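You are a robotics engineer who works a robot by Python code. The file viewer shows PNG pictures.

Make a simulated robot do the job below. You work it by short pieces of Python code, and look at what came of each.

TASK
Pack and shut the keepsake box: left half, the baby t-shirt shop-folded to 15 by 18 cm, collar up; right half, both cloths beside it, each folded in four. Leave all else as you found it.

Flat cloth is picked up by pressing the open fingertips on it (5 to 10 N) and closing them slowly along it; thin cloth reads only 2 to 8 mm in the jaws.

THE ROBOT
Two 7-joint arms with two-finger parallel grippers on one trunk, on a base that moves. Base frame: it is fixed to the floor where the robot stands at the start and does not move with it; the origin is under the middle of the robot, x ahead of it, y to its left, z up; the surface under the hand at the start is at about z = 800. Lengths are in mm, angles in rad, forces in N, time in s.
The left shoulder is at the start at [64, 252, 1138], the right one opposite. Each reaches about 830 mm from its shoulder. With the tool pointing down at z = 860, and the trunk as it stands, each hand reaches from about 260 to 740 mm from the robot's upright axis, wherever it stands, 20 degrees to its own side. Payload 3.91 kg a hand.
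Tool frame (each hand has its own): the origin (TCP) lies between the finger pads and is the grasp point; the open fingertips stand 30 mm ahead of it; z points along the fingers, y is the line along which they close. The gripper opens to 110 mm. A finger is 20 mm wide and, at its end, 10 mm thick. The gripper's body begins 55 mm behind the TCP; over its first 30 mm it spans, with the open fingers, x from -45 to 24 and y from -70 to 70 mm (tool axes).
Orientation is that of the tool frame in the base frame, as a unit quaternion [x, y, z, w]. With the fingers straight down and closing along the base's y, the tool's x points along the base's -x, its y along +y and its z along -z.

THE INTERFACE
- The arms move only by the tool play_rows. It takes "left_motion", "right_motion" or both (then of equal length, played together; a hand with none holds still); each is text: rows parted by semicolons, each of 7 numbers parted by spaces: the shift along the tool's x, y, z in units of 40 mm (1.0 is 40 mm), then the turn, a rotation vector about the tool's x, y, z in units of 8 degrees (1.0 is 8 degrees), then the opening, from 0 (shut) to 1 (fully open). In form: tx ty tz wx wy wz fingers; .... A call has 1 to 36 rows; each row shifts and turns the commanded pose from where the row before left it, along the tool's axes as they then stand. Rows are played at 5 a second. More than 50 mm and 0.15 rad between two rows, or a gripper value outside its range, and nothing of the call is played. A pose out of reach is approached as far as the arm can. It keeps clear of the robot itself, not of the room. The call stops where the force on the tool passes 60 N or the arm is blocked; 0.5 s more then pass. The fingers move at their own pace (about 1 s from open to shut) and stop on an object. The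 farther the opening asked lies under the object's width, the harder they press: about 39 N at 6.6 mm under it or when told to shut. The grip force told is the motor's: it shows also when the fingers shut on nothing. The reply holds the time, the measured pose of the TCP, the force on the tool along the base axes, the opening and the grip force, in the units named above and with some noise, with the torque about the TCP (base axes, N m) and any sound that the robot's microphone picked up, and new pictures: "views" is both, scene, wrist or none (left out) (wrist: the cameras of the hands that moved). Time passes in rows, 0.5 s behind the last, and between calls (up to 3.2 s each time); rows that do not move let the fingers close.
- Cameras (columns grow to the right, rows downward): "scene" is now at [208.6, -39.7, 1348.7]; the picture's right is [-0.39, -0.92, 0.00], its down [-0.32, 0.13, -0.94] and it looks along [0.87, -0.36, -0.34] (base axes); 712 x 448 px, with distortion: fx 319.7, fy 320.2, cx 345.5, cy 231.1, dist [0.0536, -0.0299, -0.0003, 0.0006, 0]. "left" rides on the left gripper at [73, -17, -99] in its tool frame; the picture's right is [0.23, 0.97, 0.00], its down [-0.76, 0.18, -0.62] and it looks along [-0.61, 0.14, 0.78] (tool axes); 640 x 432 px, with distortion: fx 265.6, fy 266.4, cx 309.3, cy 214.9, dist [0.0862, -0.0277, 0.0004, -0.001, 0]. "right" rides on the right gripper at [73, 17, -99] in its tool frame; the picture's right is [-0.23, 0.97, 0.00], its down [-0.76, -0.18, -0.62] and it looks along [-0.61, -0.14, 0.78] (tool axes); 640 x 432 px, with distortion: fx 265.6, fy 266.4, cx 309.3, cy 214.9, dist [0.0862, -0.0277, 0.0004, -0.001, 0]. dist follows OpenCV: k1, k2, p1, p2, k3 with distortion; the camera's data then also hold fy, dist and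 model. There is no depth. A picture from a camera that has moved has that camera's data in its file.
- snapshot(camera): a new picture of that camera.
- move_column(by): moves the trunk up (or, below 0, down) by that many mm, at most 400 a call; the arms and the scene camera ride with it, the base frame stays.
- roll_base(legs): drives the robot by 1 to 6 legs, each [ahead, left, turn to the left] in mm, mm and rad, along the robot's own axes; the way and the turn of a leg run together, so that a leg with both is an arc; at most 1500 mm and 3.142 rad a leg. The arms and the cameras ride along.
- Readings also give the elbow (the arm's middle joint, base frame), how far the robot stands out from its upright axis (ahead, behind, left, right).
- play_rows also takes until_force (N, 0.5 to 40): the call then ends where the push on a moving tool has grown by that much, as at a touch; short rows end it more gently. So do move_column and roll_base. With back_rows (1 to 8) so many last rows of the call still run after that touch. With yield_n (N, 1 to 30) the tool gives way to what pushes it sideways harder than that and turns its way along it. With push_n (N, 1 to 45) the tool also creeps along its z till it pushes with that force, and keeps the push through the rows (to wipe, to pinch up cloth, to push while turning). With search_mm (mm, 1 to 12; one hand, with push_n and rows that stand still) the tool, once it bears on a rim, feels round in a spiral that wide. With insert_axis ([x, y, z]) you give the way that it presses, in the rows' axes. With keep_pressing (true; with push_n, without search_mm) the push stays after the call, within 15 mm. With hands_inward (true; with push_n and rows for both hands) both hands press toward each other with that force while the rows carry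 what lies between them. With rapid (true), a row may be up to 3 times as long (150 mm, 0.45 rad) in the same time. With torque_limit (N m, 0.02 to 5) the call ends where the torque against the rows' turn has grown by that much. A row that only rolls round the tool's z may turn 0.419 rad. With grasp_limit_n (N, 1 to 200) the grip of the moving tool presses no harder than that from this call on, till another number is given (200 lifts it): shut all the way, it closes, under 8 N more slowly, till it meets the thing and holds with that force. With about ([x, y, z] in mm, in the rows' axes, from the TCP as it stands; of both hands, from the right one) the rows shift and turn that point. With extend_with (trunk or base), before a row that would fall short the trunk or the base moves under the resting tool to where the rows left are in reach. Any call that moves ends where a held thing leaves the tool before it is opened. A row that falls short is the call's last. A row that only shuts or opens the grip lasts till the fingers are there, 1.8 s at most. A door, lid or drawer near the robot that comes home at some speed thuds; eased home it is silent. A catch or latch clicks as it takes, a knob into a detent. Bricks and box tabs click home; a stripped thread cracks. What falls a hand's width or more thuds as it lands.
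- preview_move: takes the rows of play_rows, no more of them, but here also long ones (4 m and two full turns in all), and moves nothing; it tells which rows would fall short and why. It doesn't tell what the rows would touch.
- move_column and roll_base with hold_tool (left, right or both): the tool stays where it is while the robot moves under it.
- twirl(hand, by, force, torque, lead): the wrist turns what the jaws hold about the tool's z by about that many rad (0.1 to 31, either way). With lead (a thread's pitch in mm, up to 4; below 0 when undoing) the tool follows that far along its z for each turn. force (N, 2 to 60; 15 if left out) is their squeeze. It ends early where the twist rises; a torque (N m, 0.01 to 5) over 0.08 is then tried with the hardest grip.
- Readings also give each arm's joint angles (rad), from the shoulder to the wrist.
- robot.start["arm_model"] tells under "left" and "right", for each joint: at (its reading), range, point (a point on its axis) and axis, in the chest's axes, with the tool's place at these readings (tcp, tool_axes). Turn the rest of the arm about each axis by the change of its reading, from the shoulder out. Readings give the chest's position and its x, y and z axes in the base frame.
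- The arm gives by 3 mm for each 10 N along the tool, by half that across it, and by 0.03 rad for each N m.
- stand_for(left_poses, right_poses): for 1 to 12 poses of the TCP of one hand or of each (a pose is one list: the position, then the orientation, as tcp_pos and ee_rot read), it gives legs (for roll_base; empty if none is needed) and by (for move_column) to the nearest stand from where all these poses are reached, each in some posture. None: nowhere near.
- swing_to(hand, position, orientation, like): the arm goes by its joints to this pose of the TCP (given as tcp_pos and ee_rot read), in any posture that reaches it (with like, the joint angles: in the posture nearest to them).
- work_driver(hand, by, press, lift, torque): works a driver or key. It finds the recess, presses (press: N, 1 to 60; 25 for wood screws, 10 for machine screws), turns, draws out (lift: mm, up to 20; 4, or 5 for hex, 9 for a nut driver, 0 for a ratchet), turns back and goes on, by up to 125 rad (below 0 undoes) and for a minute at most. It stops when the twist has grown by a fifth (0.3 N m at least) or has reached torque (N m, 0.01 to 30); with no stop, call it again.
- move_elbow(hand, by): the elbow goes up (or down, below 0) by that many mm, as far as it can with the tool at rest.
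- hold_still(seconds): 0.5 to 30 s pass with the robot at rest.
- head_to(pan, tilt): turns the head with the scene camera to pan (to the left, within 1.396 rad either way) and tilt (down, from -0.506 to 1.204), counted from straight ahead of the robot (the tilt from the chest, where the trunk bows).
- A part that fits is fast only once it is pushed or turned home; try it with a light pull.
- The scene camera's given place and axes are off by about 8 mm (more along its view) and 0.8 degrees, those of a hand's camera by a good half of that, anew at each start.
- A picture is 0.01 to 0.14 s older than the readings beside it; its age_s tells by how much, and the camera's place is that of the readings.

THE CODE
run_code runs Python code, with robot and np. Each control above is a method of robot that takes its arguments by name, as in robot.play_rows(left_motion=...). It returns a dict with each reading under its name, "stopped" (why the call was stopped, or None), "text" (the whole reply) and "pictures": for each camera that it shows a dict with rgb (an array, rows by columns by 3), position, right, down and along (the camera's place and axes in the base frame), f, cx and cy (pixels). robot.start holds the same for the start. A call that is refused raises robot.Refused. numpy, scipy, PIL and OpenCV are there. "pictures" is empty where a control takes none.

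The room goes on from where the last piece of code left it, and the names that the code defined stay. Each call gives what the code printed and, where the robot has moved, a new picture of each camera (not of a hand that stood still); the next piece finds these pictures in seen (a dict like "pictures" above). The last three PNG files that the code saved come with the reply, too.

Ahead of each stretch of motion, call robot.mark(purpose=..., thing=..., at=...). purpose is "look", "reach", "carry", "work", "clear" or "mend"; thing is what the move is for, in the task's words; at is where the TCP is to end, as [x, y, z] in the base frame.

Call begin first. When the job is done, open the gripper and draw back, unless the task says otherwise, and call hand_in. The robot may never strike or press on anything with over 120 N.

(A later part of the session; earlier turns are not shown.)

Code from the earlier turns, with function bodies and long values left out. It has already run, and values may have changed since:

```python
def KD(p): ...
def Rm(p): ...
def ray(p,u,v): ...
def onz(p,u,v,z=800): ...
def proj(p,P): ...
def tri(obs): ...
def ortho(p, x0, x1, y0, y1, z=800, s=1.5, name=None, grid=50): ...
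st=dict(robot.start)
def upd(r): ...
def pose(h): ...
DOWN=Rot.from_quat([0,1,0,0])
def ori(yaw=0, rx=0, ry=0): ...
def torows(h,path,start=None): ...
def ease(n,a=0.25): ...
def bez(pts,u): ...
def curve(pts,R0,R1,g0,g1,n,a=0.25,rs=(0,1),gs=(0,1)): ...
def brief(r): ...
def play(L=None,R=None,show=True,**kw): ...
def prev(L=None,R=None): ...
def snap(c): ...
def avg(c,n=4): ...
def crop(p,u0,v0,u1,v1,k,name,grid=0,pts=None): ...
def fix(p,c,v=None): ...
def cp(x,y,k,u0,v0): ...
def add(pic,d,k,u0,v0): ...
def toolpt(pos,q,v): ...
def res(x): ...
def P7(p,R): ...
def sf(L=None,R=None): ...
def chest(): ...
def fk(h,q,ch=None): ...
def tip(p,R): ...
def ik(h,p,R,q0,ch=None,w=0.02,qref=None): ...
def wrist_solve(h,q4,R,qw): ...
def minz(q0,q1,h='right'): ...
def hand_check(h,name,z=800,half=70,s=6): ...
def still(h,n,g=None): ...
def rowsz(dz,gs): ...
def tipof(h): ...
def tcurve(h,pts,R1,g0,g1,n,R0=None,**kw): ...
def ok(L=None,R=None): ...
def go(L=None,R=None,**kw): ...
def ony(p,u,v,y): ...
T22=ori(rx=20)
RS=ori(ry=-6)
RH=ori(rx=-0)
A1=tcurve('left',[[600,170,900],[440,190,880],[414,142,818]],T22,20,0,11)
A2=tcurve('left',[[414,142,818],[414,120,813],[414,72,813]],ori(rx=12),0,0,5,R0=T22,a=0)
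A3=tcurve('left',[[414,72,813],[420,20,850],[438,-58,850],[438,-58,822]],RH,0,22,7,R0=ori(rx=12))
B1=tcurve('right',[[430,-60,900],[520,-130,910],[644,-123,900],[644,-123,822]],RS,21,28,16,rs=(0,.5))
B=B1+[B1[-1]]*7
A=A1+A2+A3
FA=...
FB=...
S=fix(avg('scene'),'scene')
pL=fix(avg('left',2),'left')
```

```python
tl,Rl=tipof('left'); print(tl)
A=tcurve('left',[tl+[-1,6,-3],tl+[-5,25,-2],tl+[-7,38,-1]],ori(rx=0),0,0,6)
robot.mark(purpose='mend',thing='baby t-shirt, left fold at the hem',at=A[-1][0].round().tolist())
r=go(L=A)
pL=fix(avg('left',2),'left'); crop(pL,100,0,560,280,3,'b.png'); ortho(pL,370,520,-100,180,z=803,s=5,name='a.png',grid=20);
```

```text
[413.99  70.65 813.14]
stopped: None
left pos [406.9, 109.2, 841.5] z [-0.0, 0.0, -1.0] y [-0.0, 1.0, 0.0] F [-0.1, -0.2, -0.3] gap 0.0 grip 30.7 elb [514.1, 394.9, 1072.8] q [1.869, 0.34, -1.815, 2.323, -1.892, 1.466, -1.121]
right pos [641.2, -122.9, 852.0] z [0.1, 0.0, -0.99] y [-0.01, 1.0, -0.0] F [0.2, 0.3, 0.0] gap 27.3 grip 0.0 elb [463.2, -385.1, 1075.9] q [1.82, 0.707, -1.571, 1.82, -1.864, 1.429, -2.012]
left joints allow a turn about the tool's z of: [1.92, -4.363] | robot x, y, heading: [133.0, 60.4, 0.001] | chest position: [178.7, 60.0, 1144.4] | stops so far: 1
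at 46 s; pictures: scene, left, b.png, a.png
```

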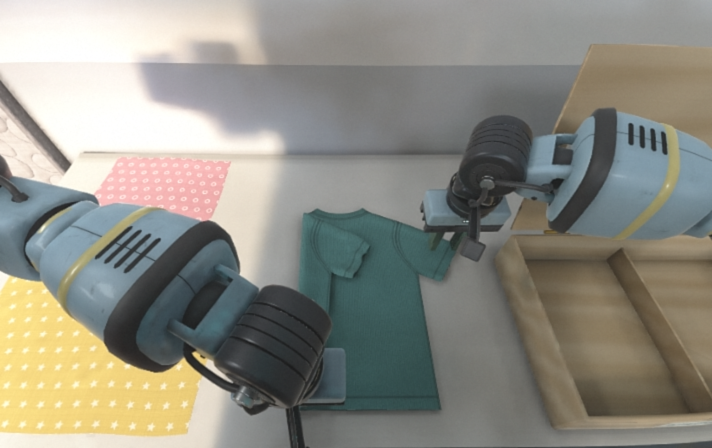

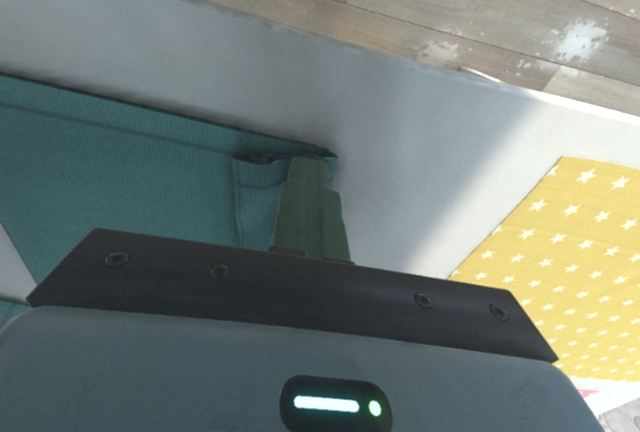

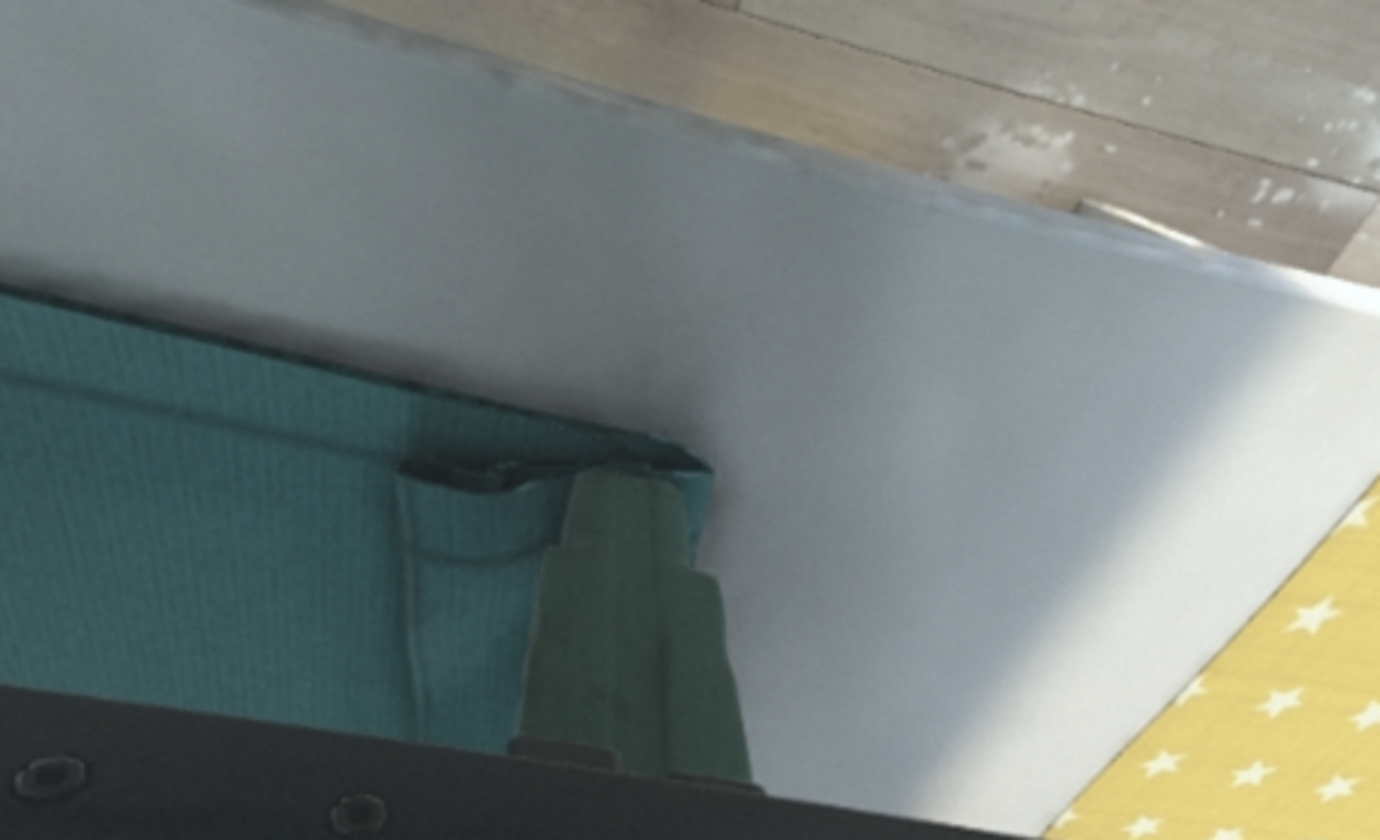

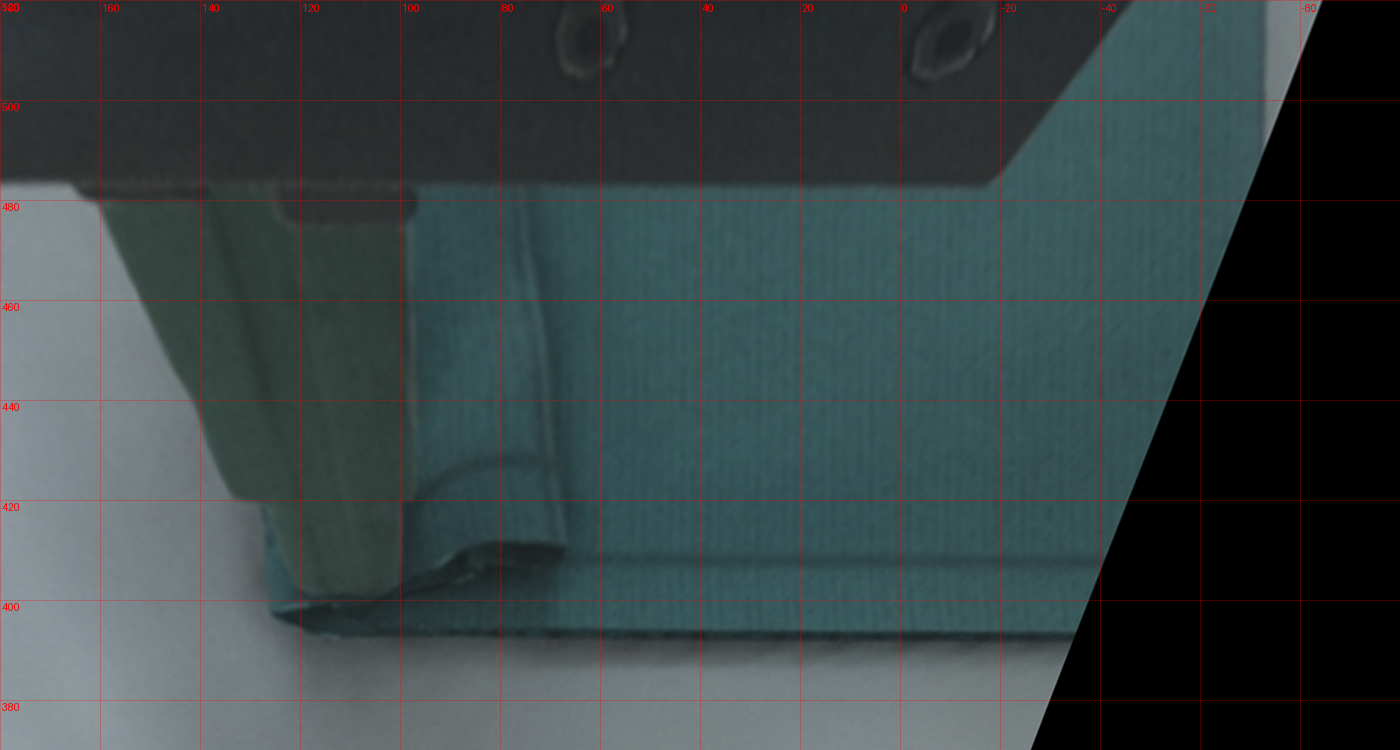

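```python
tl,Rl=tipof('left')
A=tcurve('left',[tl+[0,0,55],[430,-40,885],[436,-55,850],[436,-55,816]],DOWN,0,22,9,gs=(.3,.8))
tr,Rr=tipof('right')
B=tcurve('right',[[645,-124,816]],RS,28,28,9)
robot.mark(purpose='reach',thing='baby t-shirt, right hem corner and right sleeve',at=[436,-55,832])
r=go(L=A,R=B)
pL=hand_check('left','a.png',z=801)
```

```text
stopped: None
left pos [435.0, -55.0, 846.4] z [0.0, 0.0, -1.0] y [0.01, 1.0, 0.0] F [0.0, -0.1, -0.1] gap 21.6 grip 0.1 elb [517.0, 240.0, 1075.9] q [1.869, -0.129, -1.744, 1.784, -1.768, 1.463, -1.211]
right pos [642.6, -124.4, 846.0] z [0.11, -0.0, -0.99] y [0.0, 1.0, 0.0] F [-0.1, 0.3, 0.2] gap 27.3 grip 0.1 elb [462.0, -385.1, 1074.0] q [1.81, 0.705, -1.574, 1.81, -1.874, 1.419, -2.011]
left joints allow a turn about the tool's z of: [1.745, -4.363] | right joints allow a turn about the tool's z of: [5.411, -1.047] | robot x, y, heading: [133.0, 60.5, 0.001] | chest position: [178.5, 59.9, 1144.9] | stops so far: 1
at 48 s; pictures: scene, right, left, a.png
```

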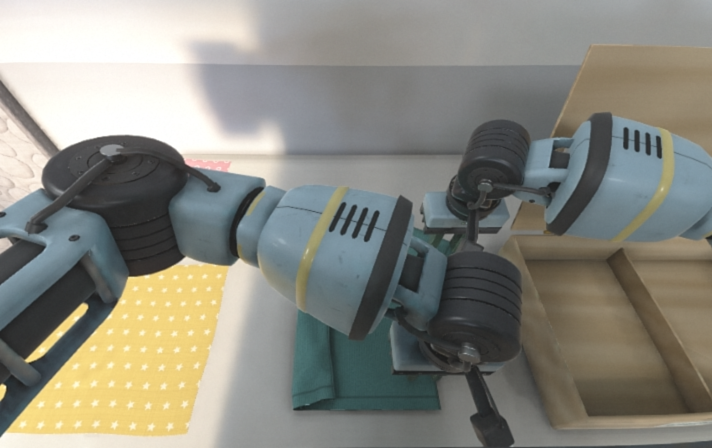

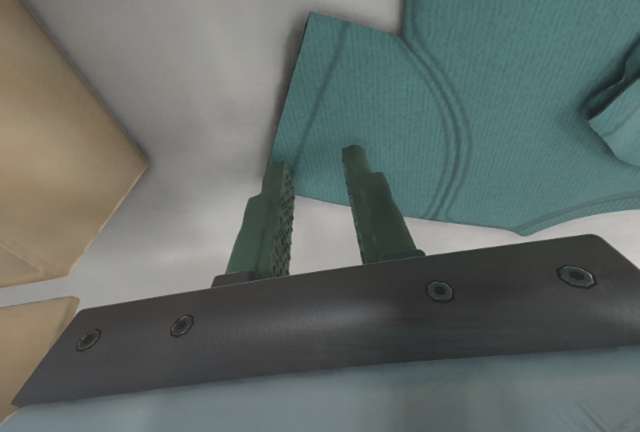

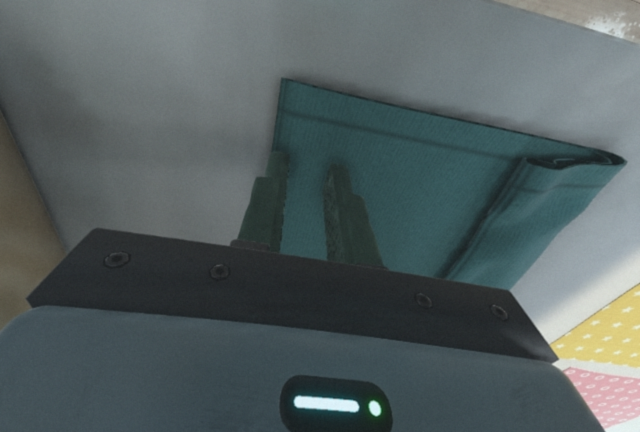

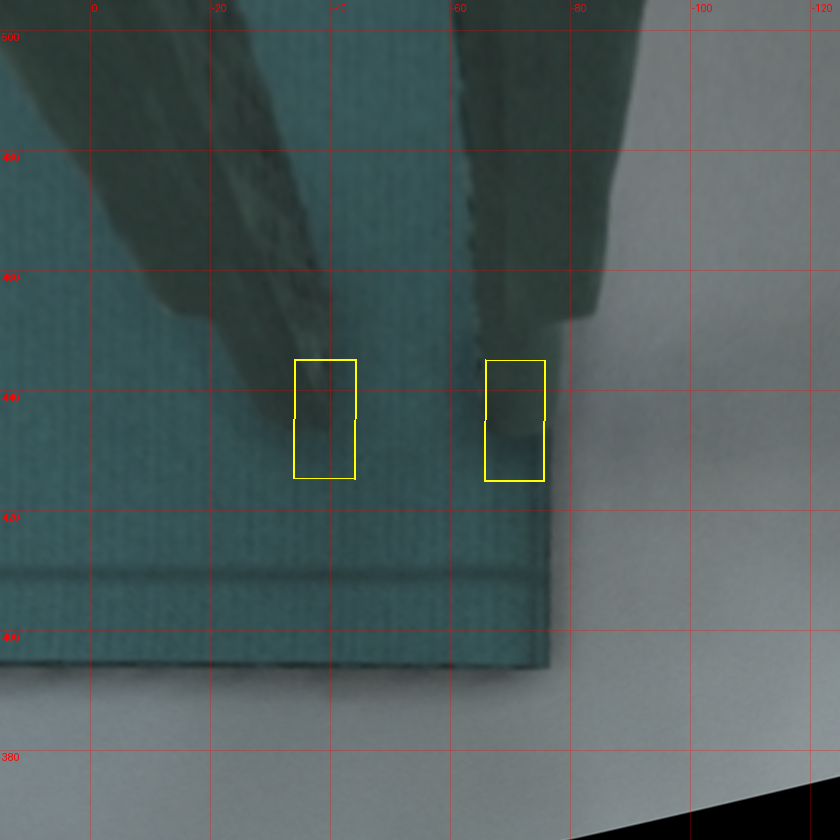

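```python
def rowsv(ds,gs):
    ds=list(ds)+[(0,0,0)]*(len(gs)-len(ds))
    return '; '.join(f'{d[0]/40:.4f} {d[1]/40:.4f} {d[2]/40:.4f} 0 0 0 {g/110:.4f}' for d,g in zip(ds,gs))
robot.mark(purpose='work',thing='baby t-shirt, pinch the right side',at=[435,-58,832])
r=upd(robot.play_rows(left_motion=rowsv([(0,-3,6),(0,0,3)],[22]*5),right_motion=rowsv([(0,0,6),(0,0,3)],[28]*5),push_n=7)); brief(r)
if min(st['left_ft_force'][2],st['right_ft_force'][2])>4:
    r=upd(robot.play_rows(left_motion=rowsz([],[18,14,10,5,0,0]),right_motion=rowsz([],[23,18,13,7,0,0]),push_n=7)); brief(r)
S=fix(avg('scene'),'scene'); ortho(S,360,800,-260,300,z=803,s=2.2,name='o1.png');
pL=fix(avg('left',2),'left'); pR=fix(avg('right',2),'right')
ortho(pL,370,520,-120,160,z=803,s=5,name='a.png',grid=20);ortho(pR,560,780,-180,100,z=802,s=4,name='b.png',grid=20);
```

```text
stopped: None
left pos [435.5, -58.1, 830.8] z [0.0, -0.0, -1.0] y [0.01, 1.0, 0.0] F [0.7, 1.0, 9.8] gap 21.6 grip 0.0 elb [515.0, 236.0, 1067.2] q [1.845, -0.14, -1.77, 1.754, -1.796, 1.442, -1.222]
right pos [644.1, -124.5, 831.3] z [0.11, -0.0, -0.99] y [0.0, 1.0, -0.0] F [-0.4, -0.8, 6.8] gap 27.3 grip 0.1 elb [461.9, -382.0, 1067.0] q [1.785, 0.696, -1.587, 1.785, -1.899, 1.396, -2.018]
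left joints allow a turn about the tool's z of: [1.745, -4.538] | right joints allow a turn about the tool's z of: [5.411, -1.047] | robot x, y, heading: [133.0, 60.5, 0.001] | chest position: [178.1, 60.3, 1145.0] | stops so far: 1
stopped: None
left pos [434.8, -58.4, 831.1] z [0.01, -0.0, -1.0] y [0.0, 1.0, -0.0] F [0.8, -0.6, 7.0] gap 3.5 grip 39.1 elb [515.0, 236.0, 1067.2] q [1.845, -0.14, -1.77, 1.759, -1.799, 1.442, -1.21]
right pos [644.6, -124.0, 831.3] z [0.11, -0.0, -0.99] y [0.01, 1.0, -0.0] F [-0.6, -0.9, 7.9] gap 2.4 grip 39.2 elb [463.1, -382.0, 1065.9] q [1.785, 0.693, -1.585, 1.784, -1.897, 1.398, -2.016]
left joints allow a turn about the tool's z of: [1.745, -4.538] | right joints allow a turn about the tool's z of: [5.411, -1.047] | robot x, y, heading: [133.0, 60.4, 0.001] | chest position: [178.1, 60.1, 1144.9] | stops so far: 1
at 52 s; pictures: scene, right, left, o1.png, a.png, b.png
```

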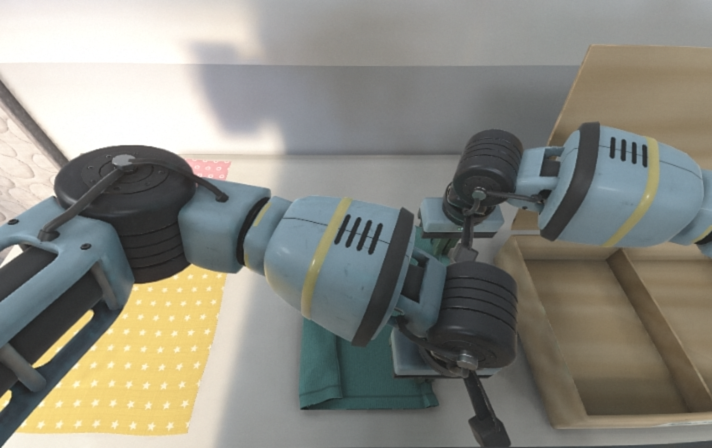

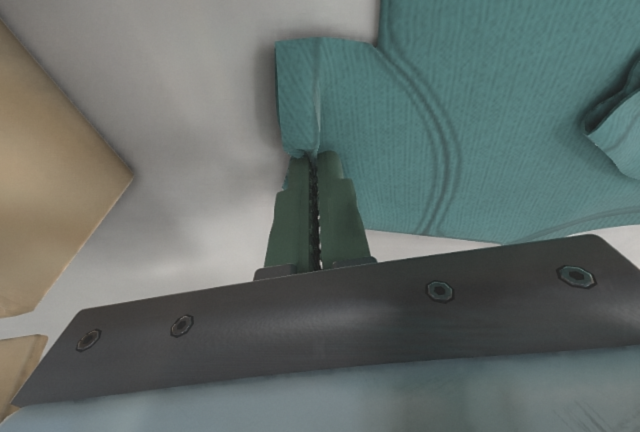

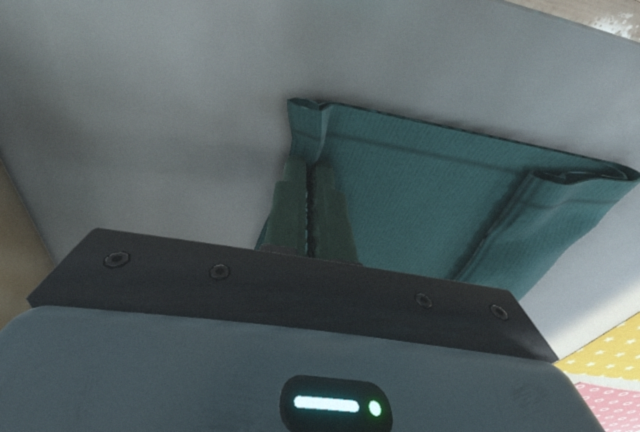

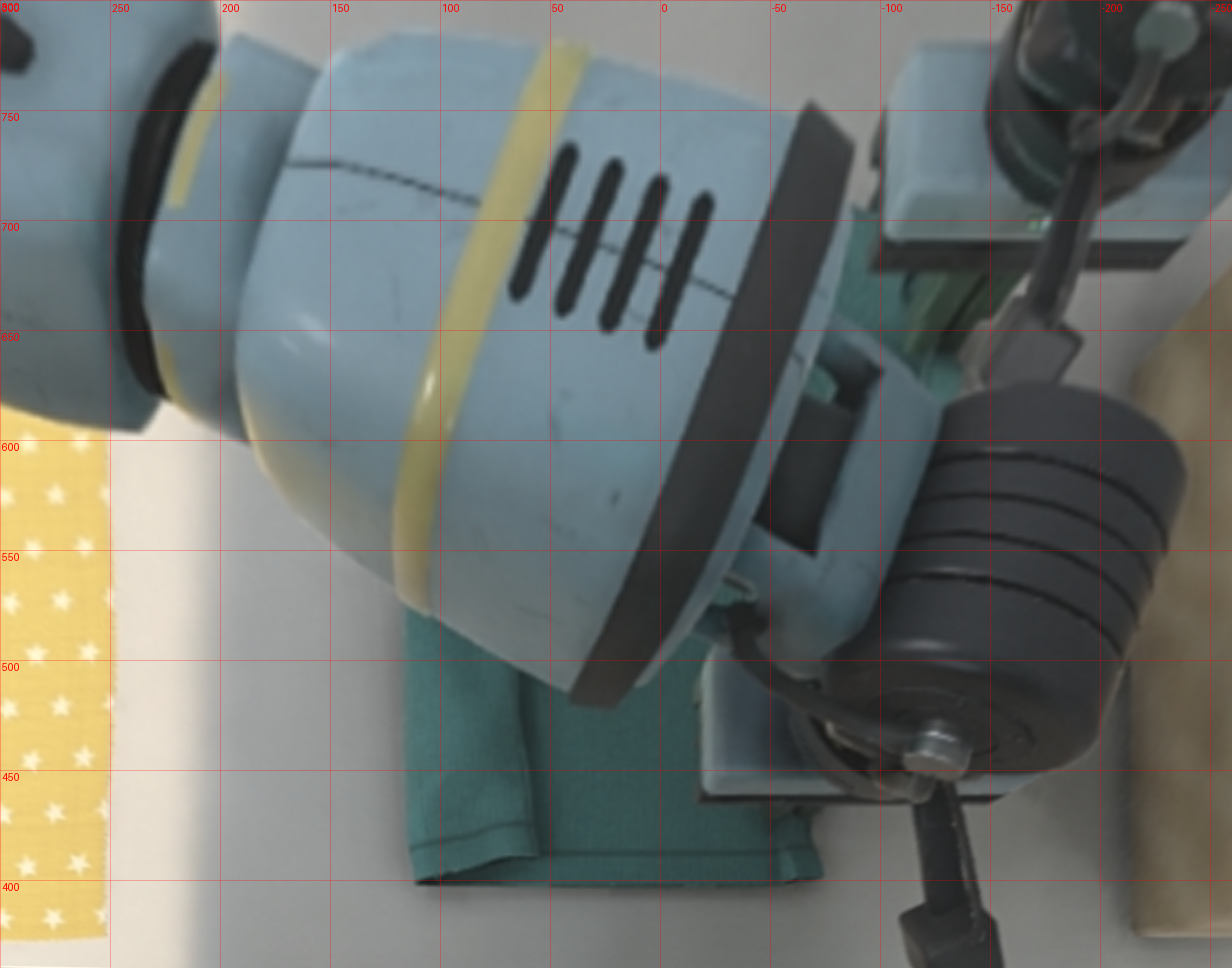

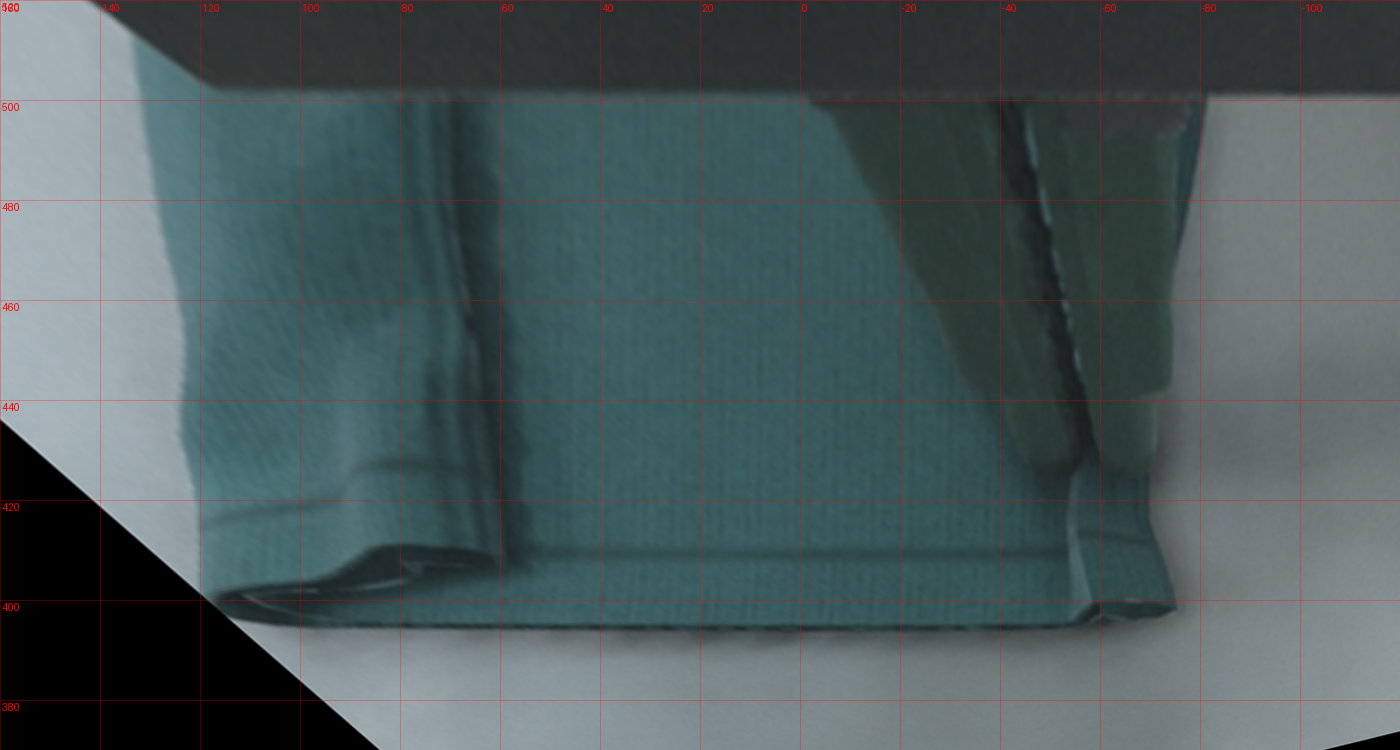

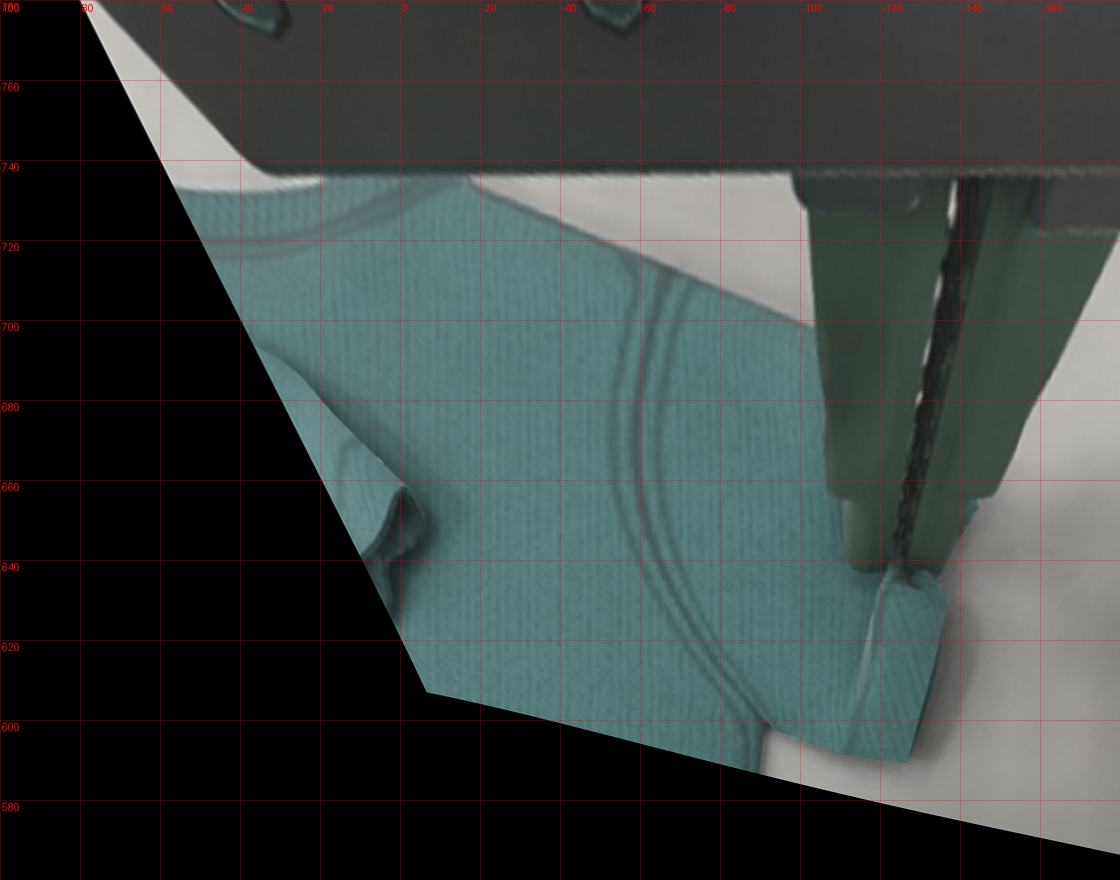

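```python
n=13
A=tcurve('left',[[435,-52,838],[435,-30,845],[435,-19,817]],ori(rx=-40),0,0,n)
B=tcurve('right',[[648,-95,893],[648,-2,905],[648,43,824]],ori(rx=-25,ry=-6),0,0,n)
robot.mark(purpose='work',thing='baby t-shirt, fold the right side in',at=B[-1][0].round().tolist())
r=go(L=A,R=B)
S=fix(avg('scene'),'scene'); ortho(S,360,800,-260,300,z=805,s=2.2,name='o1.png');
pL=fix(avg('left',2),'left'); pR=fix(avg('right',2),'right')
crop(pL,100,0,560,280,3,'a.png'); crop(pR,120,0,560,300,3,'b.png')
```

```text
stopped: None
left pos [435.2, 0.8, 837.4] z [-0.0, -0.64, -0.77] y [0.0, 0.77, -0.64] F [-0.6, -3.0, -1.2] gap 3.5 grip 38.6 elb [482.1, 426.9, 1005.1] q [1.625, 0.442, -1.717, 2.213, -2.255, 0.871, -1.265]
right pos [645.0, 55.2, 847.6] z [0.09, -0.42, -0.9] y [0.04, 0.91, -0.42] F [0.2, -0.3, 0.3] gap 2.4 grip 38.3 elb [523.9, -146.7, 1090.1] q [1.92, -0.047, -1.778, 1.255, -1.822, 1.744, -1.791]
left joints allow a turn about the tool's z of: [2.793, -5.236] | right joints allow a turn about the tool's z of: [4.887, -1.222] | robot x, y, heading: [133.0, 60.5, 0.001] | chest position: [178.7, 59.9, 1144.7] | stops so far: 1
at 55 s; pictures: scene, right, left, o1.png, a.png, b.png
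```

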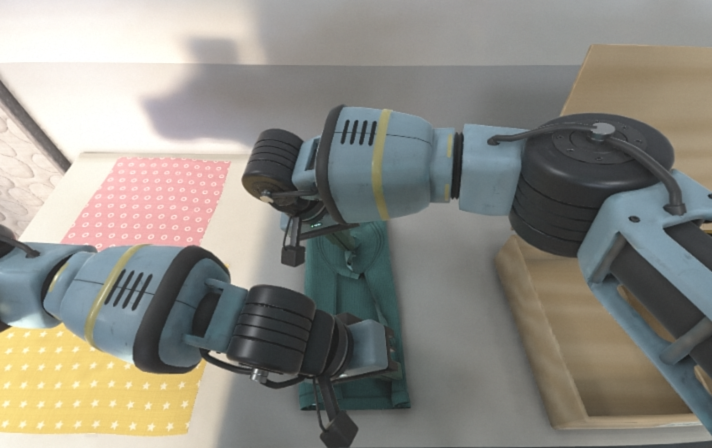

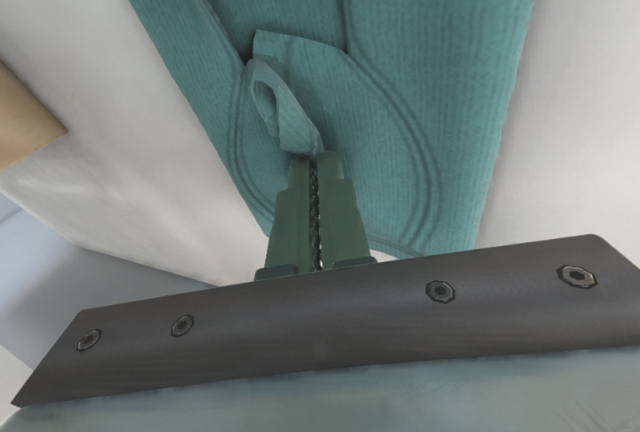

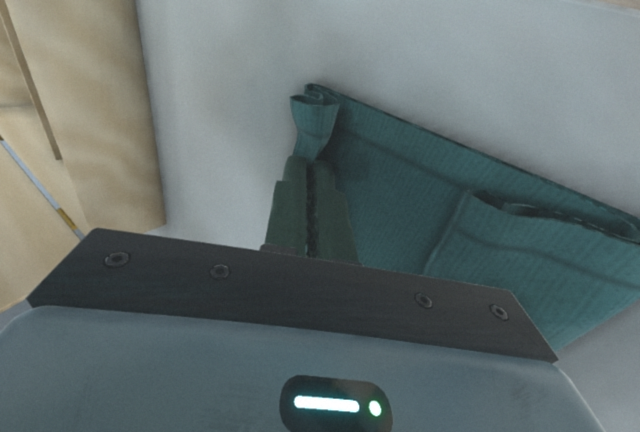

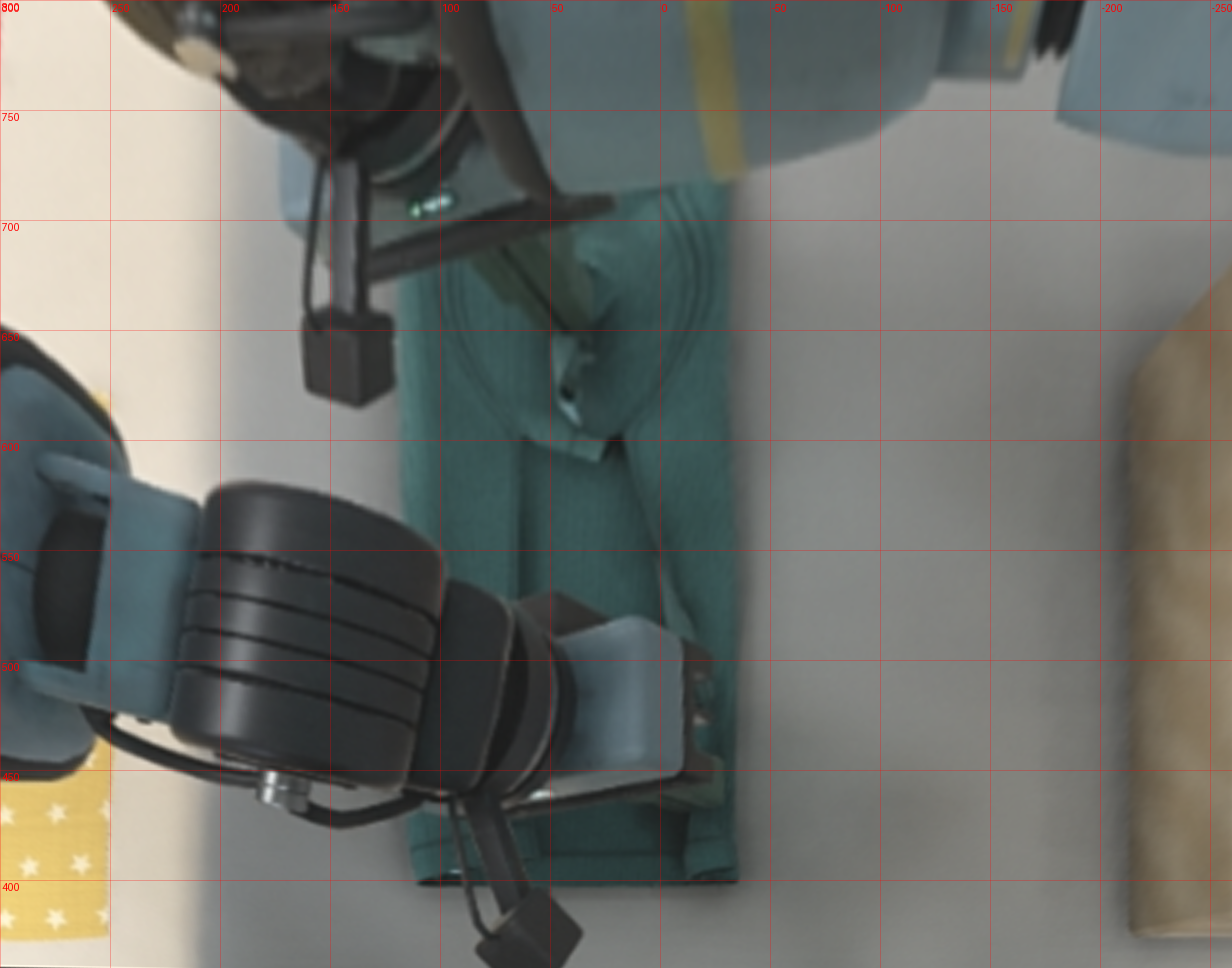

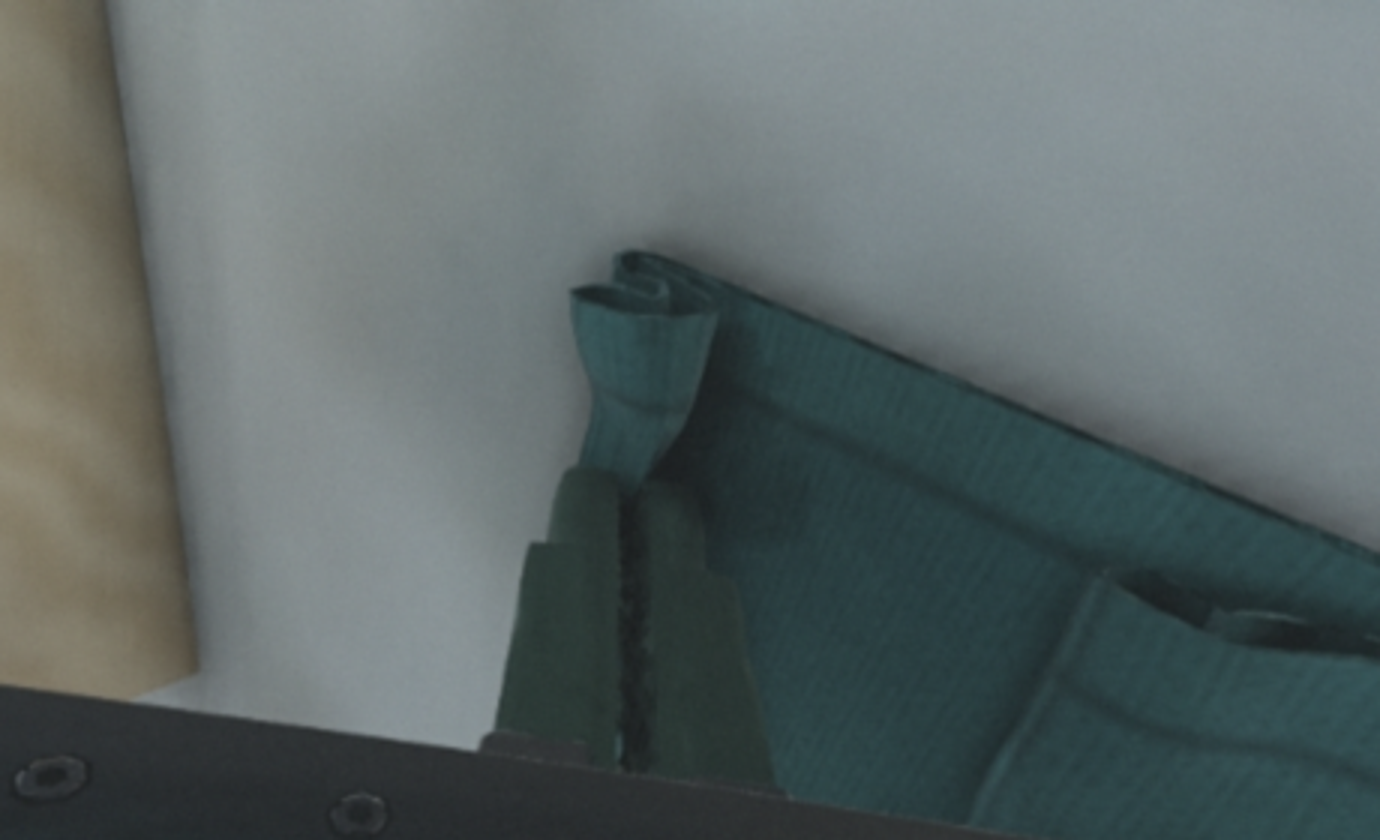

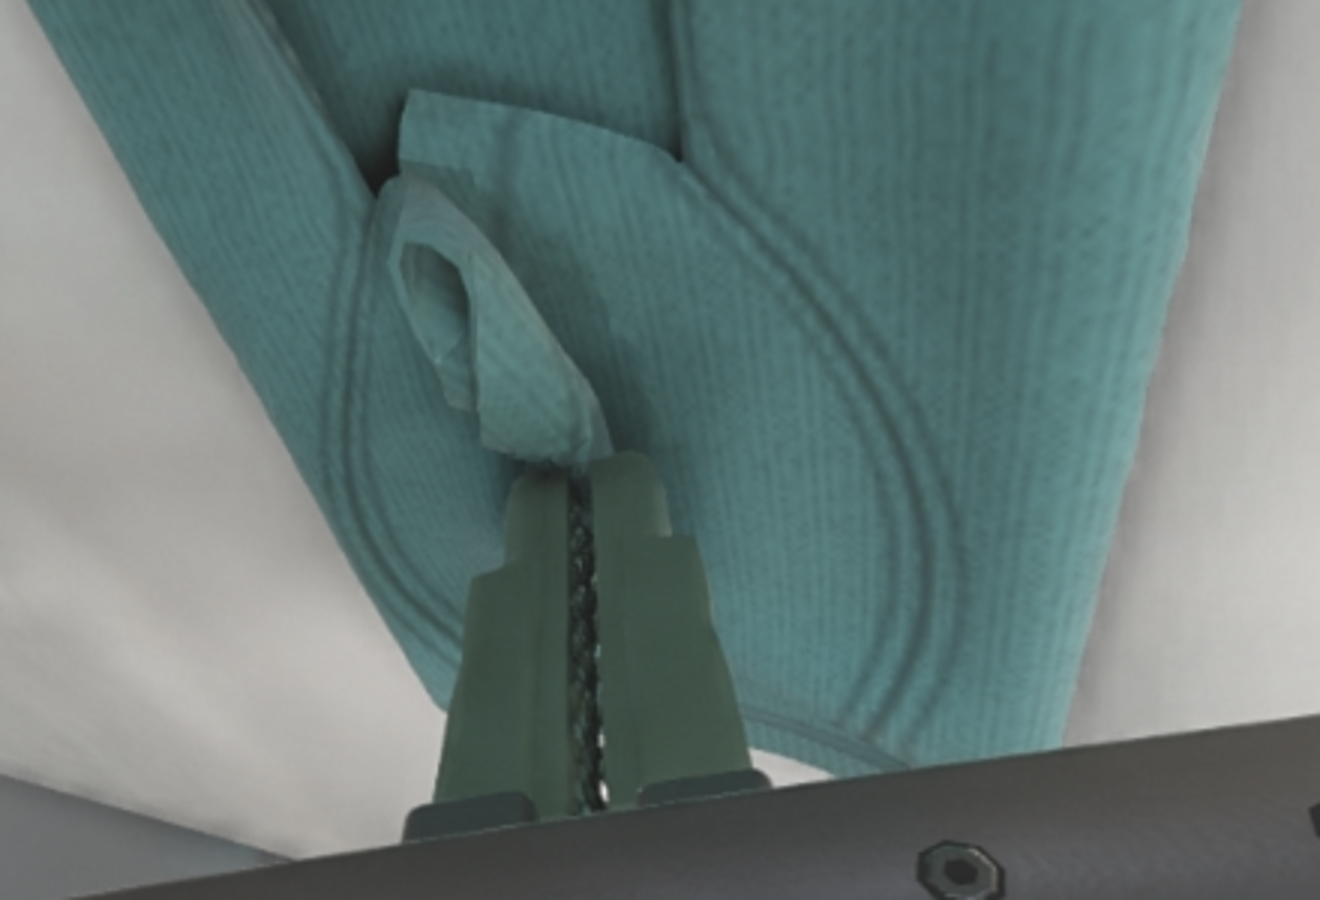

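```python
tl,Rl=tipof('left'); tr,Rr=tipof('right'); print(tl,tr)
A=[(tip(tl+[0,5,6],Rl),Rl,0),(tip(tl+[0,9,9],Rl),Rl,10),(tip(tl+[0,14,9],Rl),Rl,18)]+tcurve('left',[tl+[0,14,9],tl+[0,42,9],tl+[0,58,28]],Rl,18,22,4,R0=Rl)
B=[(tip(tr+[0,2,2],Rr),Rr,0),(tip(tr+[0,3,4],Rr),Rr,10),(tip(tr+[0,5,6],Rr),Rr,18)]+tcurve('right',[tr+[0,5,6],tr+[0,24,12],tr+[0,36,34]],ori(rx=-15,ry=-6),18,22,4,R0=Rr)
robot.mark(purpose='clear',thing='baby t-shirt, right side',at=B[-1][0].round().tolist())
r=go(L=A,R=B)
S=fix(avg('scene'),'scene'); ortho(S,360,800,-260,300,z=805,s=2.2,name='o1.png');
pL=fix(avg('left',2),'left'); pR=fix(avg('right',2),'right')
crop(pL,100,0,560,280,3,'a.png'); crop(pR,120,0,560,300,3,'b.png')
```

```text
[435.07 -18.43 814.38] [647.77  42.58 820.52]
stopped: None
left pos [435.7, 59.0, 866.0] z [-0.0, -0.64, -0.77] y [-0.0, 0.77, -0.64] F [-0.7, -2.7, -1.3] gap 21.3 grip 0.0 elb [463.8, 487.0, 1039.1] q [1.709, 0.641, -1.719, 2.36, -2.154, 0.84, -1.332]
right pos [644.7, 86.7, 883.8] z [0.1, -0.26, -0.96] y [0.03, 0.97, -0.25] F [-0.1, 0.0, 0.1] gap 21.3 grip 0.0 elb [527.0, -154.0, 1104.9] q [1.955, -0.024, -1.674, 1.311, -1.785, 1.682, -1.785]
left joints allow a turn about the tool's z of: [2.618, -5.236] | right joints allow a turn about the tool's z of: [4.887, -1.222] | robot x, y, heading: [133.0, 60.5, 0.001] | chest position: [178.7, 59.7, 1145.0] | stops so far: 1
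at 57 s; pictures: scene, right, left, o1.png, a.png, b.png
```

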